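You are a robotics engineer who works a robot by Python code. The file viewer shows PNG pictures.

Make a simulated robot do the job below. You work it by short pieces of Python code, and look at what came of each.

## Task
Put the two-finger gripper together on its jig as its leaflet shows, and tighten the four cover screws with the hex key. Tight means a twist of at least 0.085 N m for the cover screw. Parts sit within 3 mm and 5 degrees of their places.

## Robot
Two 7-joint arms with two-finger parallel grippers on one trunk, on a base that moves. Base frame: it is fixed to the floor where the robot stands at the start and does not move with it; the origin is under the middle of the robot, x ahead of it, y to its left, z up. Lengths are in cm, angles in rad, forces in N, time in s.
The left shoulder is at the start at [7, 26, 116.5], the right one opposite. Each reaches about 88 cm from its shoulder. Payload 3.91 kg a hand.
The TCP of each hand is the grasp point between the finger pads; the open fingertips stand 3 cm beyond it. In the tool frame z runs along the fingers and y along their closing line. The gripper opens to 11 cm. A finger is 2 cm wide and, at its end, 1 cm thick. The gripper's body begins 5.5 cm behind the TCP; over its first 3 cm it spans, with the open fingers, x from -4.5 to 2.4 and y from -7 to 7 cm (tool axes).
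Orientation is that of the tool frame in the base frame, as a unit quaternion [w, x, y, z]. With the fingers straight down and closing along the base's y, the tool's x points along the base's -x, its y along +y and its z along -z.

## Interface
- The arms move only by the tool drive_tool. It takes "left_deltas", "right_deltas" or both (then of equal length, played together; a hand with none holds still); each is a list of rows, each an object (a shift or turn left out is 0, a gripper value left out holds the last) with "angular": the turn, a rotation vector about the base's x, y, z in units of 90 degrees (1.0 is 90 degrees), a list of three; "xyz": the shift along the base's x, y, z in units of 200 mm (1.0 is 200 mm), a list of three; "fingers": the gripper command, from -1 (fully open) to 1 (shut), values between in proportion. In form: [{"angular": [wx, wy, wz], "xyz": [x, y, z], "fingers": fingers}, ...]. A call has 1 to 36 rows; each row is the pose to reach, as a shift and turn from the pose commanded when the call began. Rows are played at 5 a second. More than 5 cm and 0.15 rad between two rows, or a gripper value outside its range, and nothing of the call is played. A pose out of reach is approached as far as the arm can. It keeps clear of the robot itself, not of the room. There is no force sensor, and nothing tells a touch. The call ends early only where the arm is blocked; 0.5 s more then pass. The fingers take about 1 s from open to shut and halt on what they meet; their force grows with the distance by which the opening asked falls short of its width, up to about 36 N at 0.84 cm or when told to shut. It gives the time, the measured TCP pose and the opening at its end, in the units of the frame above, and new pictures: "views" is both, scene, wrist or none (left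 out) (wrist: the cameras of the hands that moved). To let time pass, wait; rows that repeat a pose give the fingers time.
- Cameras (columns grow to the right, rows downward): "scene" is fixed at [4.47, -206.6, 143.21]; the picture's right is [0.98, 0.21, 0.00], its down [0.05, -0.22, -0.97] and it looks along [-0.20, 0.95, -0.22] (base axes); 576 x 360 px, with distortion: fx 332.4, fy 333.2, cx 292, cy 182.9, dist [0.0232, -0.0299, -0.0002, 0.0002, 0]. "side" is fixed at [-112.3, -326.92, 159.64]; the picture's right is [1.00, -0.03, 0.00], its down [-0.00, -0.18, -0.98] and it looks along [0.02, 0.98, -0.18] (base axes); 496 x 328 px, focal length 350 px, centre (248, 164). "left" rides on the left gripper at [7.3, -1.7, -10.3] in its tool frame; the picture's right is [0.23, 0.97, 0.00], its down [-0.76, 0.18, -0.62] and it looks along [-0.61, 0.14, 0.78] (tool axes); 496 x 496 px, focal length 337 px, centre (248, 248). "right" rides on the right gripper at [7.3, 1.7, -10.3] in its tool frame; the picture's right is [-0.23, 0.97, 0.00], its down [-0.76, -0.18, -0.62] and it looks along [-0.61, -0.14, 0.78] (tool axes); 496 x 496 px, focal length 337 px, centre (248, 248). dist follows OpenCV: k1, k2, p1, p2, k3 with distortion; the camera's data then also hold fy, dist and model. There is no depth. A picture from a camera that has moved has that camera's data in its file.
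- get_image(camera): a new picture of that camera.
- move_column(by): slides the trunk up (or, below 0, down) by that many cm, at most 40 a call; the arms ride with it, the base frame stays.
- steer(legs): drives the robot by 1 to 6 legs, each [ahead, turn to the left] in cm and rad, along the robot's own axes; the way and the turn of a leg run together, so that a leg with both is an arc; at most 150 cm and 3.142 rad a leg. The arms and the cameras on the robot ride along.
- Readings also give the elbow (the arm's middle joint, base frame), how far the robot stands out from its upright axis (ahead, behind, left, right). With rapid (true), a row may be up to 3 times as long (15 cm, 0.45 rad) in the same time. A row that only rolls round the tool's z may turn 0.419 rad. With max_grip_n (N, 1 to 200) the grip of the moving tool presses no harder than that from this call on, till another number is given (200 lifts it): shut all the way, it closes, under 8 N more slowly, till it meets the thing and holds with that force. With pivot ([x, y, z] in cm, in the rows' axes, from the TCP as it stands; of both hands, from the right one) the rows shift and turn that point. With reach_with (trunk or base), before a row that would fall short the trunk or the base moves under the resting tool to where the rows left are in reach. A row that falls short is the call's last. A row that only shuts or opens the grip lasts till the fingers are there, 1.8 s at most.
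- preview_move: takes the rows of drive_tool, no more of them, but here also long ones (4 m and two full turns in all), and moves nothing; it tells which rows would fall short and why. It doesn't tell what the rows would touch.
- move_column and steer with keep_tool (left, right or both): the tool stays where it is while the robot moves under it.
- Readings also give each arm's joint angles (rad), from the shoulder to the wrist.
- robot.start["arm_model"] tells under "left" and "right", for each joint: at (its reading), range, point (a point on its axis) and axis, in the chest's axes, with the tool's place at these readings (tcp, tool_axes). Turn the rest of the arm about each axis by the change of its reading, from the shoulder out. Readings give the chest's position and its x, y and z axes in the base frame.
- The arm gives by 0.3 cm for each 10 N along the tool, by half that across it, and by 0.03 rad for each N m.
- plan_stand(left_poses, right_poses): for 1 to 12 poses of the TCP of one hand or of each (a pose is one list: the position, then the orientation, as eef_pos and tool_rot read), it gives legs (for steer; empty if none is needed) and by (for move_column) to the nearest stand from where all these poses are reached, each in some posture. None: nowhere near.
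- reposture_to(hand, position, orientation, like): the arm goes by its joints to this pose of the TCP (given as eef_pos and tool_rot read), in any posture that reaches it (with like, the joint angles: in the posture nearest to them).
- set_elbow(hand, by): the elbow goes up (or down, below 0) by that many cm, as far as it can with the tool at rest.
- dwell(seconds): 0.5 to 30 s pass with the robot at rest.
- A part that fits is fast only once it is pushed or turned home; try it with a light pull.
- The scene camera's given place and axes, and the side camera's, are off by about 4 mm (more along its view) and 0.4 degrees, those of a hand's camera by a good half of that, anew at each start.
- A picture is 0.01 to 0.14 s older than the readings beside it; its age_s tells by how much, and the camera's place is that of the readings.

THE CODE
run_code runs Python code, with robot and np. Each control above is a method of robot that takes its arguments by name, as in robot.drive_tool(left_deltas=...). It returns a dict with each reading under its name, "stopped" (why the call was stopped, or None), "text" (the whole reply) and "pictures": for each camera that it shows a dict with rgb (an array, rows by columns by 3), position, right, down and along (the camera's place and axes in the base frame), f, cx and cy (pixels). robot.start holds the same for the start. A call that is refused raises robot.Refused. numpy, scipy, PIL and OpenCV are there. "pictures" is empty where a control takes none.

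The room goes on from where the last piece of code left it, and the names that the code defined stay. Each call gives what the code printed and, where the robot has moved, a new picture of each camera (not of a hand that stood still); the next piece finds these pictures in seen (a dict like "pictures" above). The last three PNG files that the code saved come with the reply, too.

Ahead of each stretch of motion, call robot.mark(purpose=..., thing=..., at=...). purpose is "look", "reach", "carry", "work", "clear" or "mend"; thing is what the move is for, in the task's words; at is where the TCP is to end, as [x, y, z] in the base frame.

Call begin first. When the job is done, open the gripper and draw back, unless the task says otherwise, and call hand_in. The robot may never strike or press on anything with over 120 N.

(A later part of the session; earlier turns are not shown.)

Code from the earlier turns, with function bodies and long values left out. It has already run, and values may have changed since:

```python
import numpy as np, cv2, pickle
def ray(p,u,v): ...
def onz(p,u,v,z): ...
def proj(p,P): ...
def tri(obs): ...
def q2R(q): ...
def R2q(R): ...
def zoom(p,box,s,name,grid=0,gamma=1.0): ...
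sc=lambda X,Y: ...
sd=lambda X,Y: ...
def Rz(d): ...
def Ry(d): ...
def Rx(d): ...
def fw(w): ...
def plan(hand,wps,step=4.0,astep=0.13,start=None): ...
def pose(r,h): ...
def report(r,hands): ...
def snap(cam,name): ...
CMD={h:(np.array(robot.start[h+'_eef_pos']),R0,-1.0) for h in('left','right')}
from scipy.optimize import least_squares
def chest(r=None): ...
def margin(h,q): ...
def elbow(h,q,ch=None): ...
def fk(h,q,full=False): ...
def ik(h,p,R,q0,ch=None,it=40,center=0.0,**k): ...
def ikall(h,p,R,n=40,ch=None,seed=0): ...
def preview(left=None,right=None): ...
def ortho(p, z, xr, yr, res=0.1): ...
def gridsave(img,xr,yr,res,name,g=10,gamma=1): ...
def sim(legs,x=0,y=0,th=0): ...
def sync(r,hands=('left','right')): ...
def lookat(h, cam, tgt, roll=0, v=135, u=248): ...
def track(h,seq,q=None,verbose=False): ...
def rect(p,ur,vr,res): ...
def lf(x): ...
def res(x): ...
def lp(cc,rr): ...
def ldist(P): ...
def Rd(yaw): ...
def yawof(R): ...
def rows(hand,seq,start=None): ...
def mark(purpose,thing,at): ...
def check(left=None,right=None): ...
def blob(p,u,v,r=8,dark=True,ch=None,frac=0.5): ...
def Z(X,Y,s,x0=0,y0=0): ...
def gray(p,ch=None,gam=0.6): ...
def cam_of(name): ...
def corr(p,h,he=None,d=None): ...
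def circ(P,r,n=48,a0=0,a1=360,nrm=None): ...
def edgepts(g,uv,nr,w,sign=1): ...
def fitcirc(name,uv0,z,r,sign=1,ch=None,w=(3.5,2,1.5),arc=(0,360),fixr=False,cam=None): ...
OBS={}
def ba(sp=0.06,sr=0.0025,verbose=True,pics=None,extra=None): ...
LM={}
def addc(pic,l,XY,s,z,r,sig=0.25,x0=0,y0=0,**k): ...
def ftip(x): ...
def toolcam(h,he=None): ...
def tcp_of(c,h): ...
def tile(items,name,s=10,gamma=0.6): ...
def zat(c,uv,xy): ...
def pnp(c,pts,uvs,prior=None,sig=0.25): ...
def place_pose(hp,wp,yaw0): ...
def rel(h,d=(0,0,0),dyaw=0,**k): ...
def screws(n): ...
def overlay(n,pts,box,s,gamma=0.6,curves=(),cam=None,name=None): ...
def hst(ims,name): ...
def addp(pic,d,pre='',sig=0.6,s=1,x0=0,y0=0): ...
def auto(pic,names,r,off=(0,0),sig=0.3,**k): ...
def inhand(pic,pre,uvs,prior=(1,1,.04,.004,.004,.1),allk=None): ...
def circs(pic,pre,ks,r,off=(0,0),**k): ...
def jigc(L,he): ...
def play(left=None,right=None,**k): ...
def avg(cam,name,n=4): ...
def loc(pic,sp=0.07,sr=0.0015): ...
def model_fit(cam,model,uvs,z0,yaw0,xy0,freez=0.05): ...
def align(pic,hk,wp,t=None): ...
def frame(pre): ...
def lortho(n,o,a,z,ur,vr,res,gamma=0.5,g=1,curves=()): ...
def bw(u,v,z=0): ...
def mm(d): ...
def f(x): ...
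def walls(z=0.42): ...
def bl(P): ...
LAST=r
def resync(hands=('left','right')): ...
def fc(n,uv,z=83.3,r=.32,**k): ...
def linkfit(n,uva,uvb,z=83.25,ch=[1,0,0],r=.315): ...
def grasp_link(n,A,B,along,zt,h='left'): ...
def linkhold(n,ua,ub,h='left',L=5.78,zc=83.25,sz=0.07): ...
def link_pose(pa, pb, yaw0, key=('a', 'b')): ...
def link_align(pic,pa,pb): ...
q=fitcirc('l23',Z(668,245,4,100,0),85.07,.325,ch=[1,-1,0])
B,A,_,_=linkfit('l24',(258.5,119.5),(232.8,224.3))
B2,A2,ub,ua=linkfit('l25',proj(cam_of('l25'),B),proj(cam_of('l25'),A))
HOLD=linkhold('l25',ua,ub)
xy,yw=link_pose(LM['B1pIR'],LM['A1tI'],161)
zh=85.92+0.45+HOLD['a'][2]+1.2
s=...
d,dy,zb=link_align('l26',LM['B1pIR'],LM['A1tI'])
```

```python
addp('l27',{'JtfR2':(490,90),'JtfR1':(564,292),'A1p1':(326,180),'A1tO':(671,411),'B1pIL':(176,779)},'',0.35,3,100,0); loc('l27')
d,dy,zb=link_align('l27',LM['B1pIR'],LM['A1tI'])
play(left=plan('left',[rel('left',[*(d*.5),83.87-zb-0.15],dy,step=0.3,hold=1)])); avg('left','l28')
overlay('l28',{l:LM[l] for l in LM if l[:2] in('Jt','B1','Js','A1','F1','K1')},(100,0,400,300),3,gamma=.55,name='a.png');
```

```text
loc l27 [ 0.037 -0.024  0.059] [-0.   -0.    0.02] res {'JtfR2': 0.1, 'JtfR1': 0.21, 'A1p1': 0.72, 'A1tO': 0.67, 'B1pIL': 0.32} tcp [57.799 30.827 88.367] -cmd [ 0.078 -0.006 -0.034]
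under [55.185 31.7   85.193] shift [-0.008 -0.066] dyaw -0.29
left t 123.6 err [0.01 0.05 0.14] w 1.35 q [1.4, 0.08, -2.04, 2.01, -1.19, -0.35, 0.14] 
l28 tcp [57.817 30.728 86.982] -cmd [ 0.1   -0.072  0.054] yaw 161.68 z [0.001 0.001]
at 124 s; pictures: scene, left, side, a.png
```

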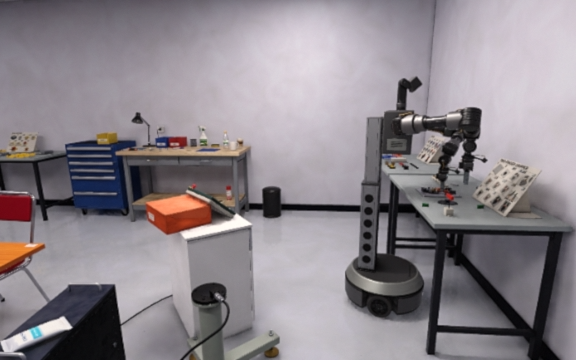

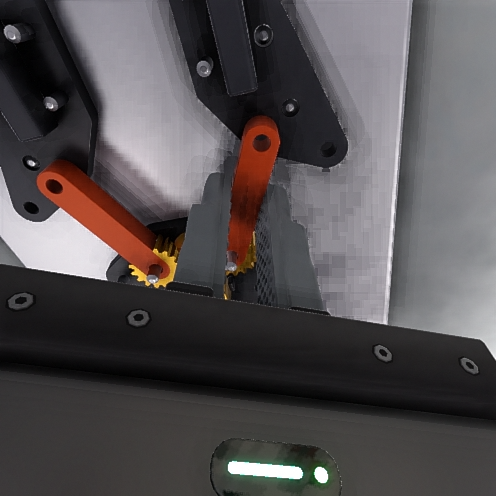

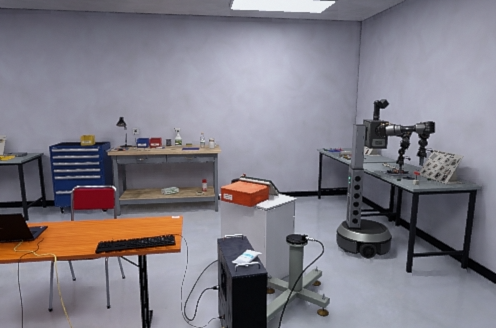

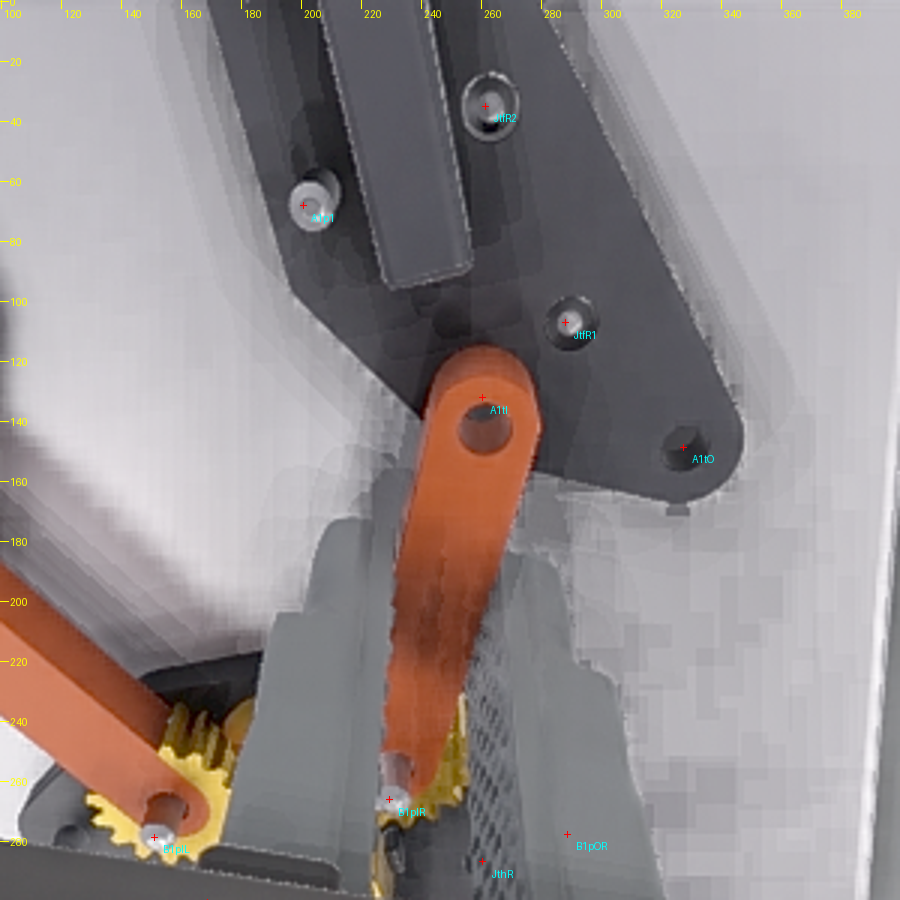

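```python
addp('l28',{'JtfR2':(490,106),'JtfR1':(571,323),'A1p1':(312,207),'A1tO':(685,449),'B1pIL':(158,836),'B1pIR':(392,799)},'',0.35,3,100,0); loc('l28')
q=fitcirc('l28',Z(485,428,3,100,0),85.07,.33,ch=[1,-1,0]); LM['K2b']=onz(cam_of('l28'),*q[0],85.07); OBS['l28','K2b']=(*q[0],.3); print(q,LM['K2b']-LM['A1tI'])
mark('clear','gear link',[59,33,92])
play(left=plan('left',[rel('left',[0,0,0.1],w=2.4),dict(w=2.4),rel('left',[0,0,2.5],step=1.5),dict(p=[59,34,92.5],R=Rd(158),w=3.2)])); avg('left','l29')
A=np.array([74.6,58.89,83.25]);B=np.array([71.35,63.68,83.25]); e=B-A; y1=np.degrees(np.arctan2(e[1],e[0])); g=(A+B)/2
mark('reach','plain link',[g[0],g[1],85.2])
play(left=plan('left',[dict(p=[g[0]-1.5,g[1]-3,91],R=Rd(y1+4),step=4.5),dict(p=[g[0],g[1],88.0],R=Rd(y1),step=2.5)])); avg('left','l30')
a=overlay('l29',{l:LM[l] for l in LM if l[:2] in('Jt','B1','Js','A1','F1','K1','K2')},(100,20,440,290),3,gamma=.55); b=overlay('l30',[A,B],(170,60,330,260),4,gamma=.9); hst([a,b],'a.png')
```

```text
loc l28 [0.022 0.06  0.023] [ 0.   -0.    0.03] res {'JtfR2': 0.48, 'JtfR1': 0.47, 'A1p1': 1.0, 'A1tO': 0.81, 'B1pIL': 0.2, 'B1pIR': 0.35} tcp [57.839 30.788 87.005] -cmd [ 0.122 -0.012  0.077]
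(array([261.266, 142.707]), np.float64(0.30312483650033206), 0.18992569666320905, 48) [0.03  0.059 1.192]
left t 125.4 err [-0.02 -0.01 -0.14] w 3.16 q [1.52, 0.19, -1.99, 2.17, -1.24, -0.28, 0.13] 
l29 tcp [58.988 33.931 92.387] -cmd [-0.012 -0.069 -0.113] yaw 158.27 z [ 0.003 -0.002]
left t 127.8 err [0.16 0.03 0.04] w 3.16 q [1.55, 0.88, -2.16, 1.78, -0.97, -0.13, -1.55] 
l30 tcp [73.076 61.285 87.874] -cmd [ 0.101 -0.    -0.126] yaw 124.17 z [ 0.001 -0.006]
at 128 s; pictures: scene, left, side, a.png
```

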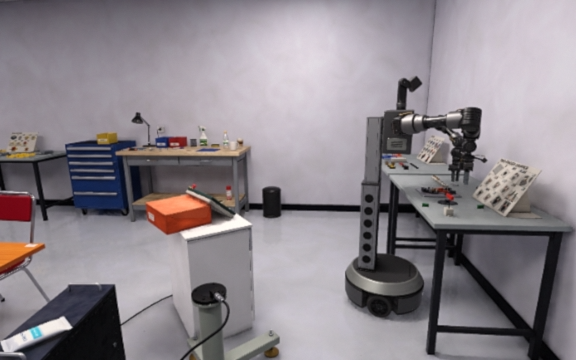

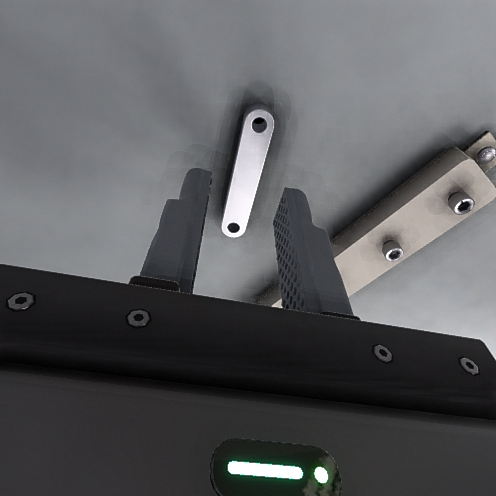

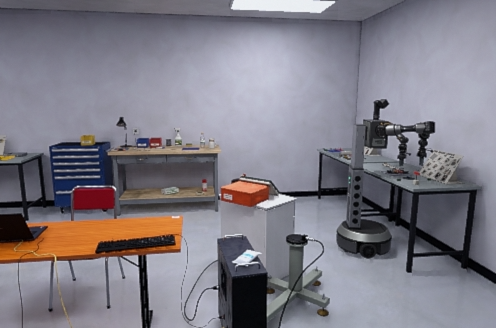

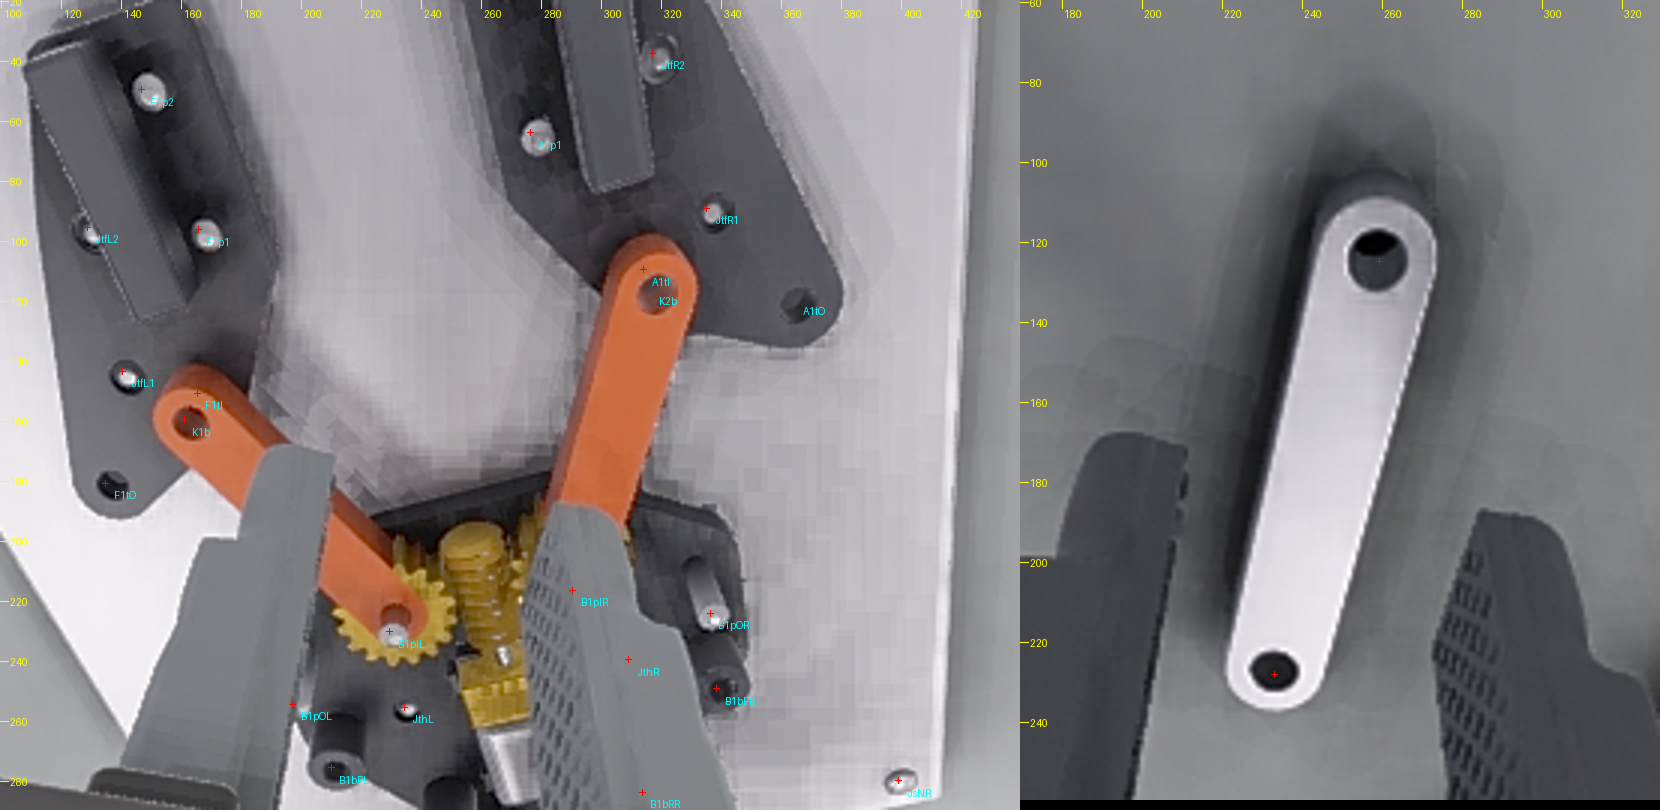

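```python
addp('l29',{'JtfR2':(660,58),'JtfR1':(712,214),'A1p1':(538,138),'A1tO':(798,305),'B1pIL':(393,634),'B1pOR':(714,617),'F1p2':(148,92),'F1p1':(206,236),'JtfL1':(127,378),'F1tO':(113,486),'JthL':(408,710),'JsNR':(901,781),'B1bFL':(334,769),'B1bFR':(722,691),'K1b':(191,423),'K2b':(657,294)},'',0.4,3,100,20); loc('l29')
g3=[1/3]*3
B,A,_,_=linkfit('l30',(259,124.5),(233,227),ch=g3)
grasp_link('l30',B,A,2.89,85.2); avg('left','l31')
B2,A2,ub,ua=linkfit('l31',proj(cam_of('l31'),B),proj(cam_of('l31'),A),ch=g3)
HOLD=linkhold('l31',ua,ub)
xy,yw=link_pose(LM['B1pOR'],LM['A1tO'],161); print(xy,yw,np.linalg.norm((LM['B1pOR']-LM['A1tO'])[:2]))
a=overlay('l31',[A2,B2],(170,90,320,290),4,gamma=.9)
assert abs(HOLD['a'][1])<0.1 and abs(HOLD['b'][1])<0.1 and 1.2<LAST['left_gripper_width']<1.5
zh=85.92+0.45+HOLD['a'][2]+1.2
s=plan('left',[rel('left',[-0.2,-0.2,3],step=1.5),dict(p=[70.5,56,91.5],R=Rd(130)),dict(p=[xy[0]+1,xy[1]+2,zh+1.5],R=Rd(yw-3),step=4.5),dict(p=[*xy,zh],R=Rd(yw))])
mark('carry','plain link',[*xy,87.1]); play(left=s); avg('left','l32')
hst([overlay('l32',{l:LM[l] for l in LM if l[:2] in('Jt','B1','Js','A1','F1','K1','K2')},(40,0,360,300),3,gamma=.55),a],'a.png');
```

```text
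loc l29 [ 0.099  0.097 -0.008] [-0.    0.01  0.02] res {'JtfR2': 0.5, 'JtfR1': 0.27, 'A1p1': 0.56, 'A1tO': 0.8, 'B1pIL': 0.49, 'B1pOR': 0.22, 'F1p2': 1.08, 'F1p1': 0.65, 'JtfL1': 1.24, 'F1tO': 0.66, 'JthL': 0.14, 'JsNR': 0.52, 'B1bFL': 0.52, 'B1bFR': 0.47, 'K1b': 0.29, 'K2b': 0.19} tcp [59.087 34.028 92.379] -cmd [ 0.087  0.028 -0.121]
l30 a [258.904 124.874] 0.335 0.1 b [233.139 227.37 ] 0.327 0.09 [74.618 58.904 83.25 ] [71.386 63.644 83.25 ] len 5.737
move [-0.086  0.008 -2.674] 0.11690652484634256
left t 129.2 err [-0.05  0.11 -0.04] w 1.31 q [1.48, 0.87, -2.16, 1.73, -0.92, -0.15, -1.58] 
l31 tcp [72.998 61.385 85.153] -cmd [ 0.109  0.093 -0.173] yaw 124.19 z [ 0.002 -0.006]
l31 a [260.179 145.469] 0.338 0.11 b [230.679 257.312] 0.334 0.07 [74.653 58.964 83.25 ] [71.425 63.697 83.25 ] len 5.729
z 83.16989908357559 {'a': array([-2.873,  0.009,  1.967]), 'b': array([ 2.892, -0.001,  1.999])}
[56.91  27.957] 161.15739295066874 5.859103744135931
left t 132.3 err [-0.04  0.04 -0.04] w 1.31 q [1.47, -0.0, -2.02, 2.02, -1.2, -0.29, 0.23] 
l32 tcp [57.012 27.987 89.499] -cmd [ 0.102  0.031 -0.038] yaw 161.15 z [ 0.001 -0.006]
at 132 s; pictures: scene, left, side, a.png
```

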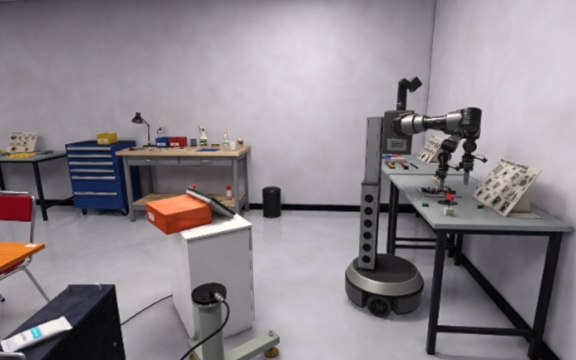

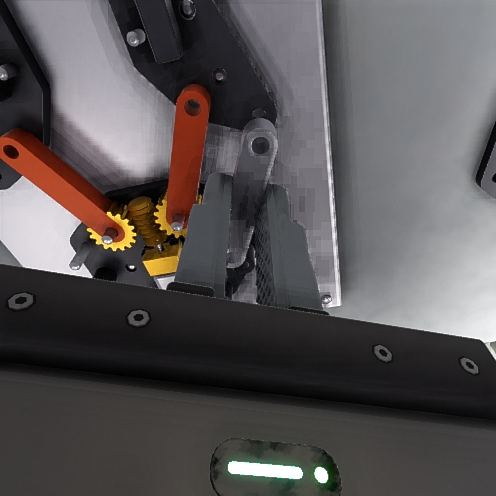

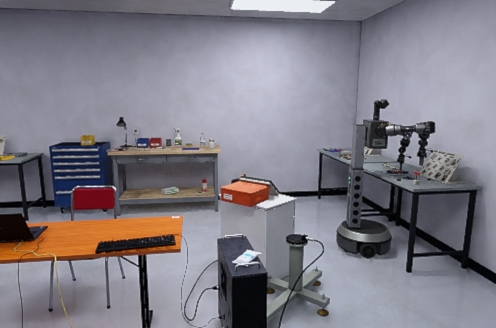

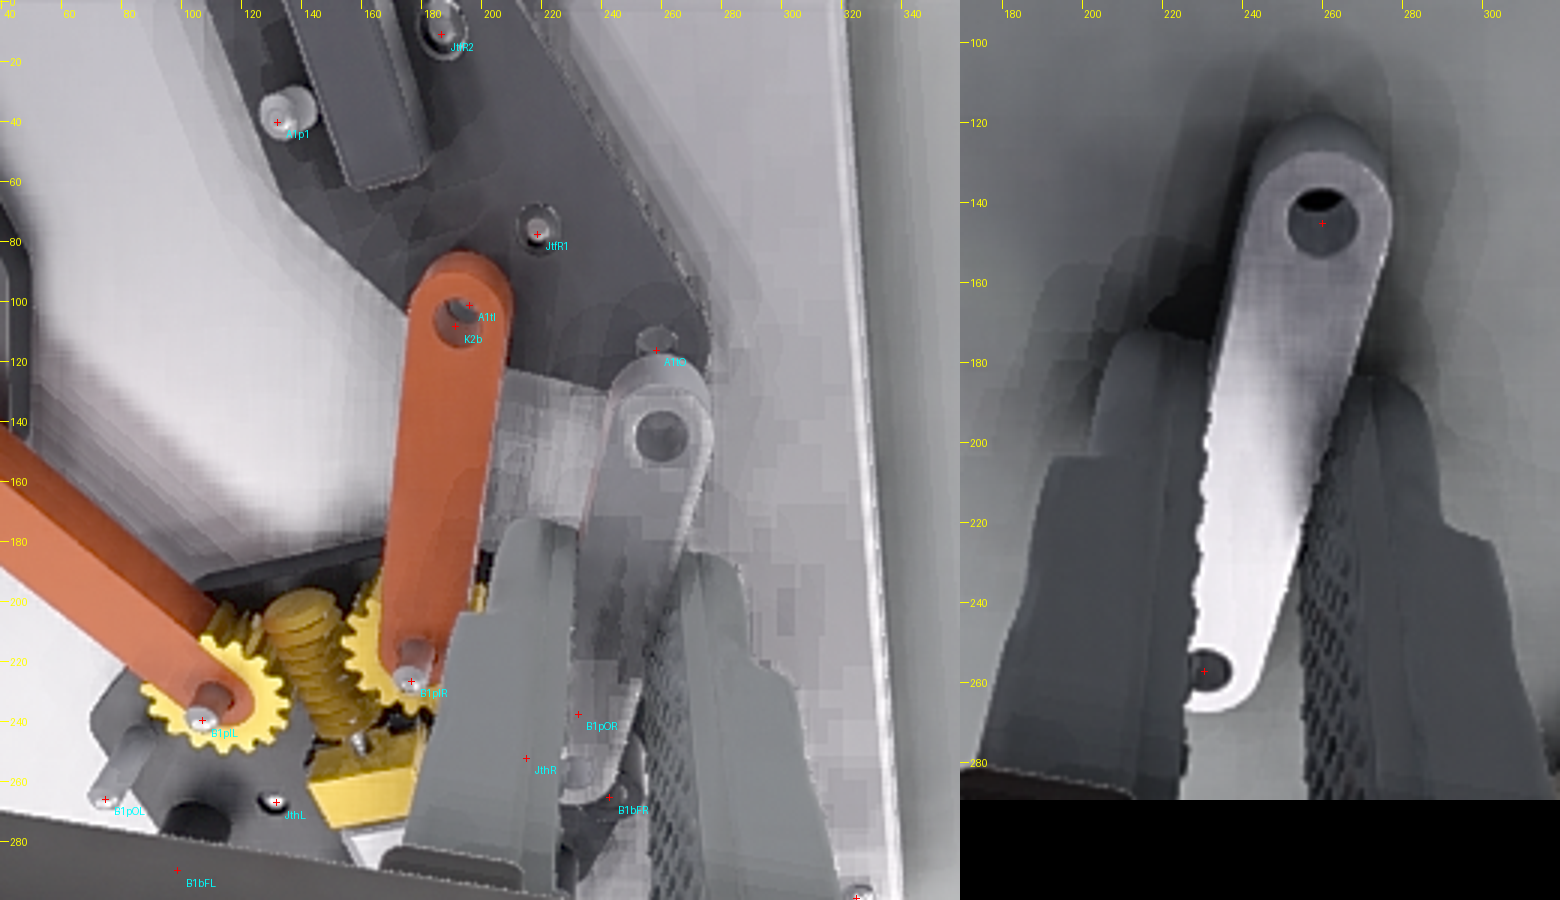

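```python
addp('l32',{'JtfR2':(443,30),'JtfR1':(537,230),'A1p1':(280,117),'B1pIL':(202,718),'B1pIR':(411,679),'B1pOL':(103,798),'JthL':(276,801),'K2b':(456,323)},'',0.35,3,40,0); loc('l32')
d,dy,zb=link_align('l32',LM['B1pOR'],LM['A1tO'])
play(left=plan('left',[rel('left',[*d,-0.1],dy),rel('left',[*d,85.3-zb],dy,step=0.3)])); avg('left','l33')
overlay('l33',{l:LM[l] for l in LM if l[:2] in('Jt','B1','Js','A1','F1','K1','K2')},(40,0,360,300),3,gamma=.55,name='a.png');
```

```text
loc l32 [-0.047  0.023 -0.017] [-0.   -0.01  0.03] res {'JtfR2': 0.3, 'JtfR1': 0.27, 'A1p1': 0.7, 'B1pIL': 0.19, 'B1pIR': 0.22, 'B1pOL': 0.61, 'JthL': 0.12, 'K2b': 0.14} tcp [56.964 28.01  89.482] -cmd [ 0.055  0.053 -0.055]
under [54.245 28.908 86.307] shift [-0.058 -0.034] dyaw -0.03
left t 133.8 err [ 0.05 -0.04 -0.12] w 1.31 q [1.45, -0.01, -2.04, 2.0, -1.19, -0.3, 0.21] 
l33 tcp [56.807 27.943 88.435] -cmd [-0.044  0.02  -0.096] yaw 160.96 z [ 0.003 -0.002]
at 134 s; pictures: scene, left, side, a.png
```

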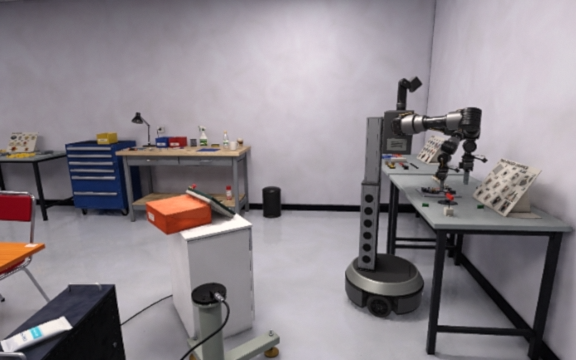

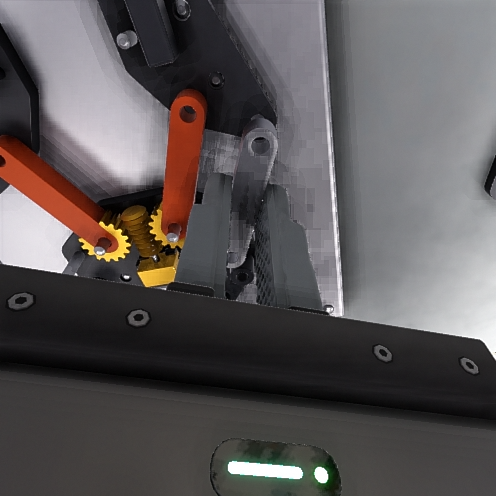

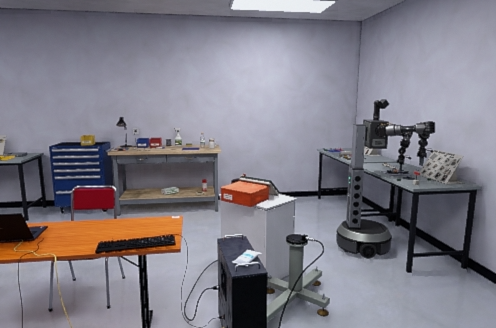

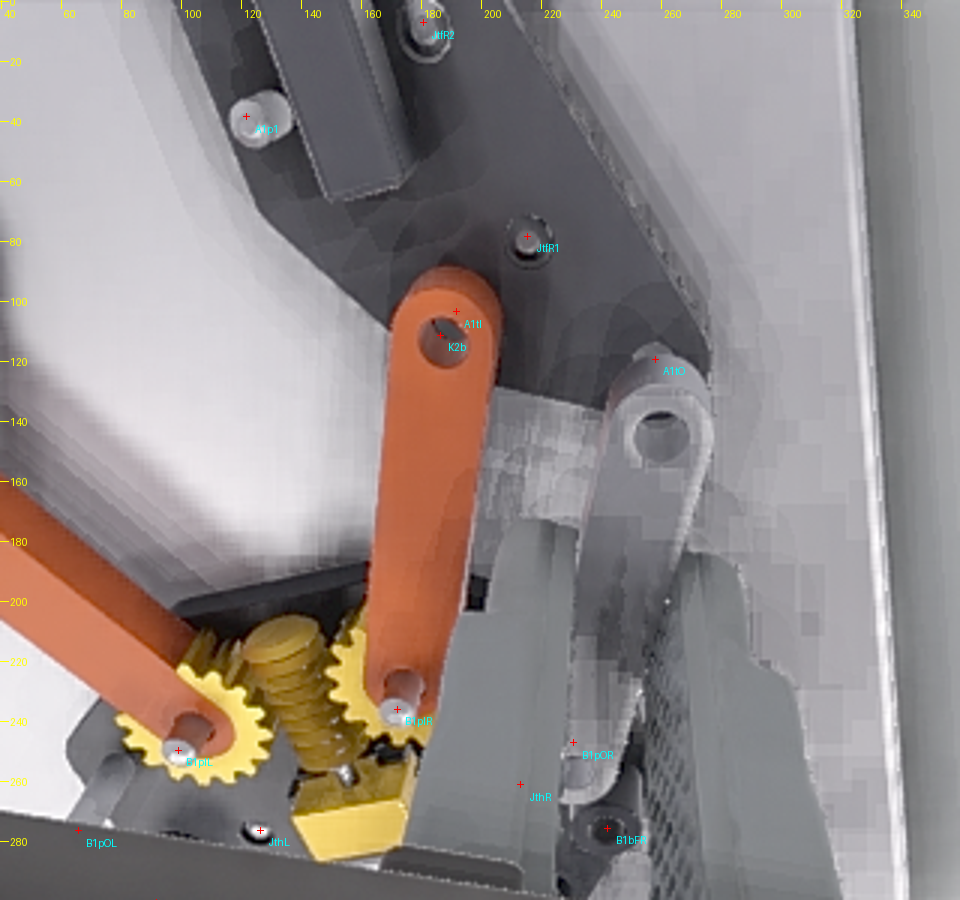

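```python
def retri(l,pics=None,z=None,show=True):
    ob=[(k[0],v) for k,v in OBS.items() if k[1]==l and (pics is None or k[0] in pics)]; P0=LM[l].copy()
    f=lambda P:np.r_[np.concatenate([(proj(cam_of(n),P)-v[:2])/v[2] for n,v in ob]),(P[2]-(z if z else P0[2]))/(0.005 if z else 0.05)]
    LM[l]=least_squares(f,P0,loss='soft_l1').x
    if show: print(l,len(ob),LM[l],'moved',LM[l]-P0)
new=['l%d'%i for i in range(20,60)]+['r18','r19','r20','r22']
addp('l33',{'JtfR2':(427,29),'JtfR1':(527,240),'A1p1':(251,123),'B1pIL':(178,751),'B1pIR':(398,710),'JthL':(258,831),'K2b':(444,342),'B1bFR':(605,830)},'',0.35,3,40,0); loc('l33')
for l in('A1tO','F1tO'): retri(l,new,83.88)
for l in('A1p1','F1p1','F1p2'): retri(l,new,84.81)
for l in('B1pIL','B1pIR','B1pOL','B1pOR','B1bFL','B1bFR'): retri(l,new)
d,dy,zb=link_align('l33',LM['B1pOR'],LM['A1tO'])
play(left=plan('left',[rel('left',[*(d*.5),83.87-zb-0.15],dy,step=0.3,hold=1)])); avg('left','l34')
overlay('l34',{l:LM[l] for l in LM if l[:2] in('Jt','B1','Js','A1','F1','K1','K2')},(40,0,360,300),3,gamma=.55,name='a.png');
```

```text
loc l33 [ 0.076 -0.001  0.032] [-0.   -0.01  0.1 ] res {'JtfR2': 0.58, 'JtfR1': 0.67, 'A1p1': 0.43, 'B1pIL': 0.42, 'B1pIR': 0.32, 'JthL': 0.87, 'K2b': 1.08, 'B1bFR': 0.68} tcp [56.883 27.941 88.467] -cmd [ 0.032  0.019 -0.063]
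A1tO 4 [59.723 27.021 83.88 ] moved [-0.013  0.027  0.001]
F1tO 2 [58.052 40.952 83.88 ] moved [ 0.012 -0.037  0.   ]
A1p1 7 [63.383 31.642 84.81 ] moved [-0.003 -0.028  0.003]
F1p1 2 [62.734 37.358 84.81 ] moved [-0.022 -0.014  0.   ]
F1p2 3 [64.919 37.63  84.809] moved [ 0.036 -0.008 -0.001]
B1pIL 11 [54.73  35.519 85.763] moved [-0.004  0.006 -0.006]
B1pIR 10 [55.181 31.65  85.768] moved [-0.001  0.003  0.002]
B1pOL 9 [53.129 37.994 85.75 ] moved [ 0.005  0.012 -0.013]
B1pOR 5 [54.197 28.879 85.786] moved [0.01  0.003 0.016]
B1bFL 8 [50.646 37.698 85.23 ] moved [-0.011 -0.004 -0.015]
B1bFR 5 [51.731 28.595 85.277] moved [0.018 0.011 0.029]
under [54.173 28.858 85.289] shift [0.028 0.033] dyaw 0.25
left t 135.3 err [0.09 0.07 0.12] w 1.31 q [1.42, -0.0, -2.05, 1.96, -1.18, -0.32, 0.18] 
l34 tcp [56.845 27.932 86.929] -cmd [-0.02  -0.007 -0.032] yaw 161.44 z [ 0.003 -0.002]
at 135 s; pictures: scene, left, side, a.png
```

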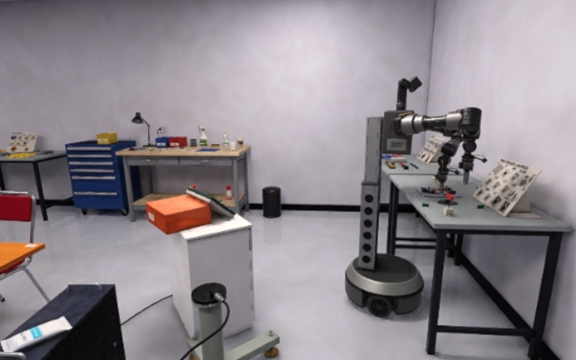

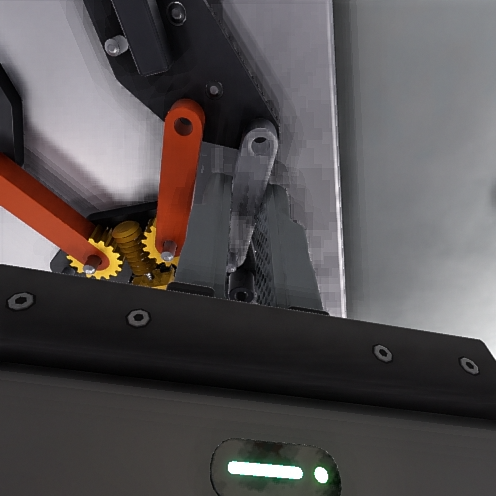

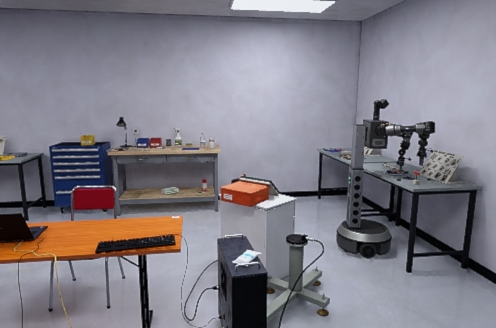

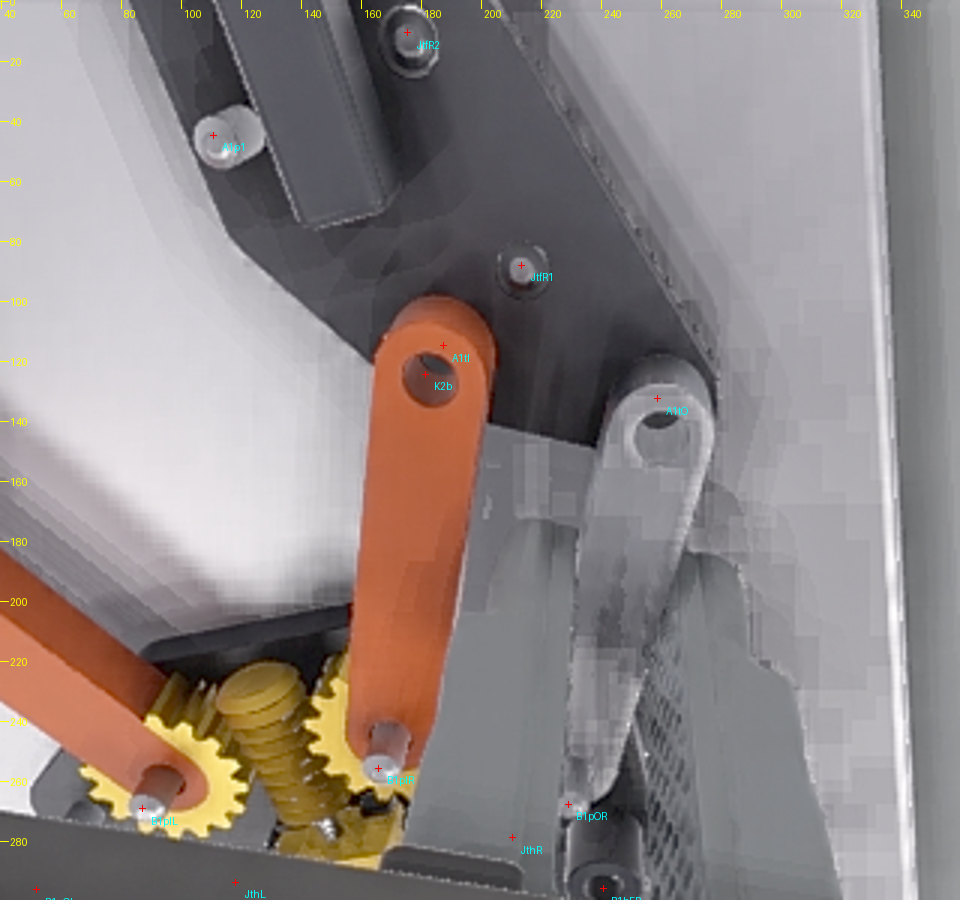

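```python
mark('clear','plain link',[58,30,92])
play(left=plan('left',[rel('left',[0,0,0.1],w=1.85),dict(w=1.85),rel('left',[0,0,2.5],step=1.2),dict(p=[59,31,92.5],R=Rd(155),w=3.2)])); avg('left','l35')
A=np.array([86.35,48.0,83.25]);B=np.array([86.9,53.73,83.25]); e=B-A; y1=np.degrees(np.arctan2(e[1],e[0])); g=(A+B)/2
mark('reach','plain link',[g[0],g[1],85.2])
play(left=plan('left',[dict(p=[g[0]-3,g[1]-1.5,91],R=Rd(y1+6),step=4.5),dict(p=[g[0],g[1],88.0],R=Rd(y1),step=2.5)])); avg('left','l36')
a=overlay('l35',{l:LM[l] for l in LM if l[:2] in('Jt','B1','Js','A1','F1','K1','K2')},(60,20,400,290),3,gamma=.55); b=overlay('l36',[A,B],(170,60,330,260),4,gamma=.9); hst([a,b],'a.png')
```

```text
left t 137.1 err [ 0.1   0.01 -0.03] w 3.19 q [1.54, 0.1, -2.0, 2.1, -1.21, -0.24, 0.09] 
l35 tcp [59.106 31.099 92.378] -cmd [ 0.106  0.099 -0.122] yaw 155.10 z [ 0.003 -0.006]
left t 139.7 err [-0.06 -0.06 -0.03] w 3.19 q [1.54, 0.44, -2.21, 1.18, -0.95, 0.21, -2.27] 
l36 tcp [86.646 50.956 88.022] -cmd [0.021 0.091 0.022] yaw 84.52 z [-0.003 -0.004]
at 140 s; pictures: scene, left, side, a.png
```

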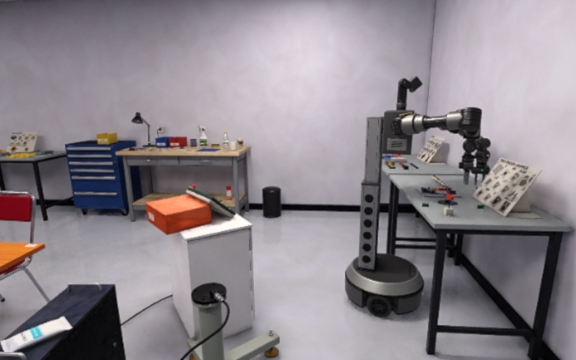

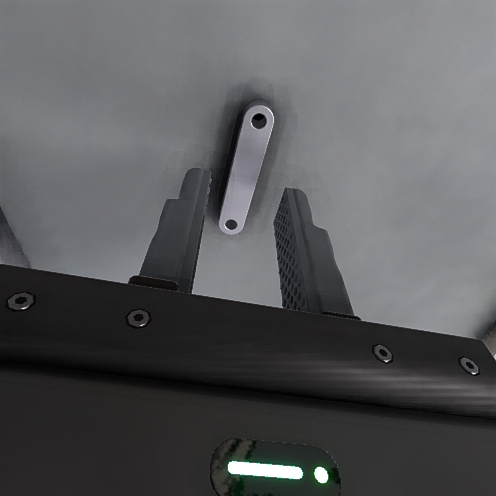

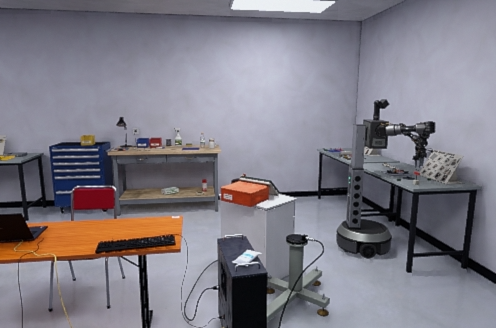

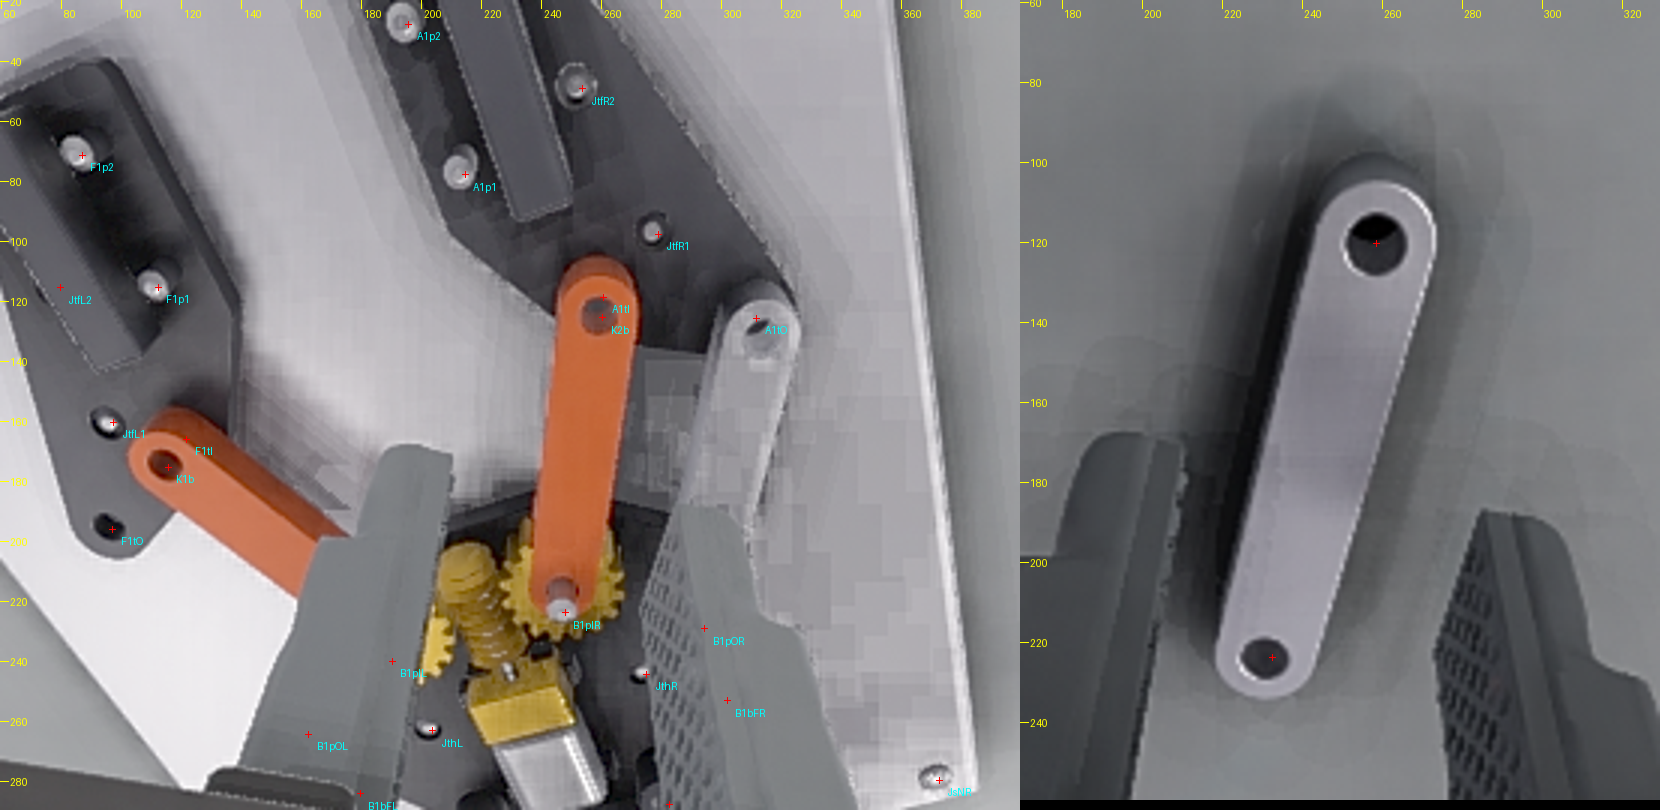

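```python
addp('l35',{'JtfR2':(576,83),'JtfR1':(652,231),'A1p1':(459,172),'A1p2':(402,23),'B1pIR':(561,609),'F1p2':(76,153),'F1p1':(152,286),'JtfL1':(107,423),'F1tO':(108,527),'JthL':(428,729),'JsNR':(934,778),'K1b':(164,465),'K2b':(597,316)},'',0.4,3,60,20); loc('l35')
retri('F1tO',new,83.88); retri('A1p2',new,84.81); retri('K1b',new,85.07); retri('K2b',new,85.07)
A,B,_,_=linkfit('l36',(258.5,120.5),(230.3,224),ch=g3)
grasp_link('l36',A,B,2.89,85.2); avg('left','l37')
A2,B2,ua,ub=linkfit('l37',proj(cam_of('l37'),A),proj(cam_of('l37'),B),ch=g3)
HOLD=linkhold('l37',ua,ub,zc=83.22)
xy,yw=link_pose(LM['B1pOL'],LM['F1tO'],31); print(xy,yw,np.linalg.norm((LM['B1pOL']-LM['F1tO'])[:2]))
a=overlay('l37',[A2,B2],(170,90,320,290),4,gamma=.9)
assert abs(HOLD['a'][1])<0.1 and abs(HOLD['b'][1])<0.1 and 1.2<LAST['left_gripper_width']<1.5
zh=85.92+0.45+HOLD['a'][2]+1.2
s=plan('left',[rel('left',[-0.3,-0.1,3],step=1.5),dict(p=[82,49,91.5],R=Rd(77)),dict(p=[xy[0]+2,xy[1]+.7,zh+1.5],R=Rd(yw+3),step=4.5),dict(p=[*xy,zh],R=Rd(yw))])
mark('carry','plain link',[*xy,87.1]); play(left=s); avg('left','l38')
hst([overlay('l38',{l:LM[l] for l in LM if l[:2] in('Jt','B1','Js','A1','F1','K1','K2')},(60,0,380,300),3,gamma=.55),a],'a.png');
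```

```text
loc l35 [-0.04  -0.089  0.033] [-0.02  0.01 -0.02] res {'JtfR2': 1.16, 'JtfR1': 0.36, 'A1p1': 0.16, 'A1p2': 0.4, 'B1pIR': 0.58, 'F1p2': 0.1, 'F1p1': 0.31, 'JtfL1': 1.03, 'F1tO': 0.12, 'JthL': 0.13, 'JsNR': 0.39, 'K1b': 0.39, 'K2b': 0.23} tcp [59.065 31.01  92.411] -cmd [ 0.065  0.01  -0.089]
F1tO 3 [58.052 40.949 83.88 ] moved [ 0.001 -0.002 -0.   ]
A1p2 1 [65.549 31.936 84.81 ] moved [-0.015  0.003  0.003]
K1b 3 [59.616 38.549 85.07 ] moved [ 0.001 -0.008 -0.   ]
K2b 5 [60.708 29.832 85.07 ] moved [-0.008 -0.004 -0.   ]
l36 a [258.689 120.877] 0.335 0.1 b [230.836 224.157] 0.328 0.11 [86.339 48.017 83.25 ] [86.993 53.763 83.25 ] len 5.784
move [ 0.02  -0.068 -2.822] -1.0060979861011674
left t 141.3 err [-0.06  0.08 -0.07] w 1.3 q [1.48, 0.41, -2.22, 1.12, -0.91, 0.21, -2.31] 
l37 tcp [86.622 50.858 85.075] -cmd [-0.023  0.061 -0.103] yaw 83.51 z [-0.002 -0.004]
l37 a [260.163 148.099] 0.338 0.1 b [230.301 259.752] 0.336 0.11 [86.292 48.017 83.25 ] [86.944 53.735 83.25 ] len 5.755
z 83.2022079710598 {'a': array([2.835, 0.01 , 1.884]), 'b': array([-2.942,  0.008,  1.862])}
[55.564 39.445] 30.986653819788273 5.742323832972056
left t 144.2 err [ 0.09  0.09 -0.1 ] w 1.3 q [1.53, 0.22, -2.22, 2.3, -1.06, -0.45, -2.06] 
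l38 tcp [55.75  39.564 89.273] -cmd [ 0.186  0.119 -0.181] yaw 30.88 z [-0.    -0.003]
at 144 s; pictures: scene, left, side, a.png
```

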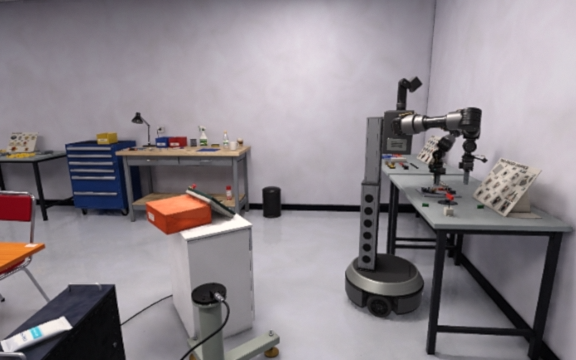

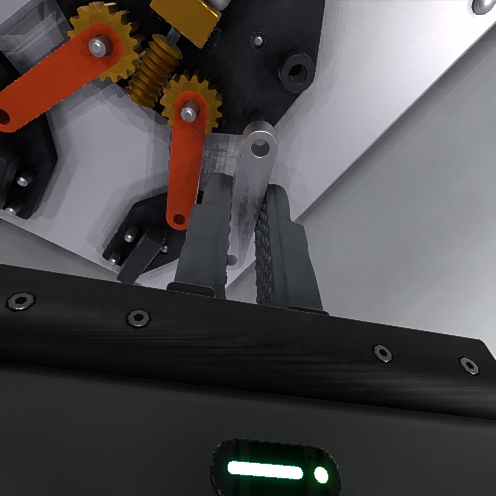

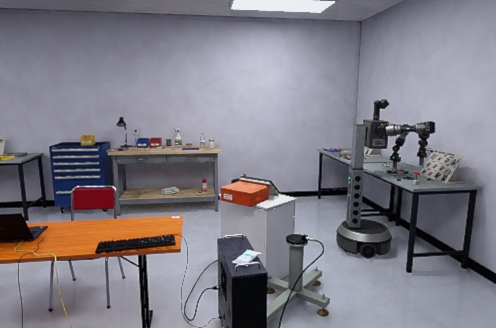

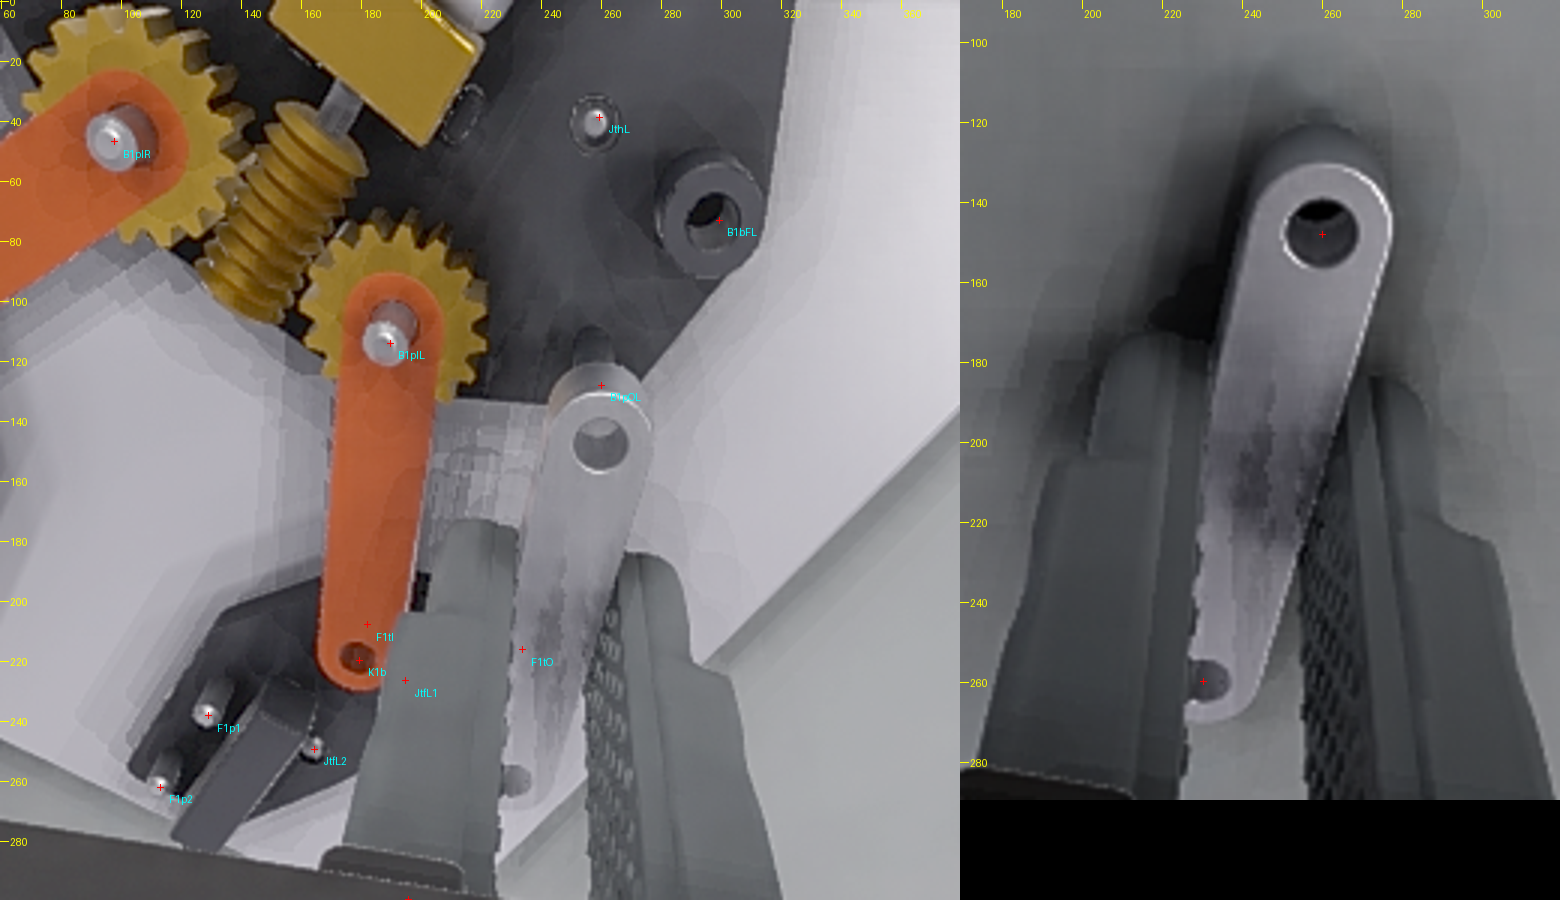

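```python
addp('l38',{'B1pIR':(111,143),'B1pIL':(385,343),'JthL':(596,122),'B1bFL':(714,221),'K1b':(356,658),'F1p1':(206,714),'F1p2':(159,786)},'',0.35,3,60,0); loc('l38')
d,dy,zb=link_align('l38',LM['B1pOL'],LM['F1tO'])
r=play(left=plan('left',[rel('left',[*d,-0.1],dy),rel('left',[*d,85.2-zb],dy,step=0.3)]))
if (pose(r,'left')[0]-CMD['left'][0])[2]<0.2:
    play(left=plan('left',[rel('left',[0,0,83.87-85.2-0.15],step=0.3,hold=1)]))
avg('left','l39')
overlay('l39',{l:LM[l] for l in LM if l[:2] in('Jt','B1','Js','A1','F1','K1','K2')},(40,0,360,300),3,gamma=.55,name='a.png');
```

```text
loc l38 [-0.065  0.025  0.061] [-0.   -0.01  0.02] res {'B1pIR': 0.2, 'B1pIL': 0.41, 'JthL': 1.18, 'B1bFL': 0.14, 'K1b': 0.44, 'F1p1': 0.21, 'F1p2': 0.15} tcp [55.685 39.589 89.333] -cmd [ 0.121  0.144 -0.121]
under [53.248 38.131 86.254] shift [-0.121 -0.134] dyaw 0.08
left t 145.5 err [0.05 0.19 0.01] w 1.3 q [1.51, 0.22, -2.23, 2.27, -1.06, -0.47, -2.08] 
left t 147.0 err [0.08 0.12 0.01] w 1.3 q [1.45, 0.23, -2.22, 2.23, -1.08, -0.49, -2.12] 
l39 tcp [55.531 39.292 86.922] -cmd [ 0.087 -0.019  0.002] yaw 30.97 z [-0.    -0.003]
at 147 s; pictures: scene, left, side, a.png
```

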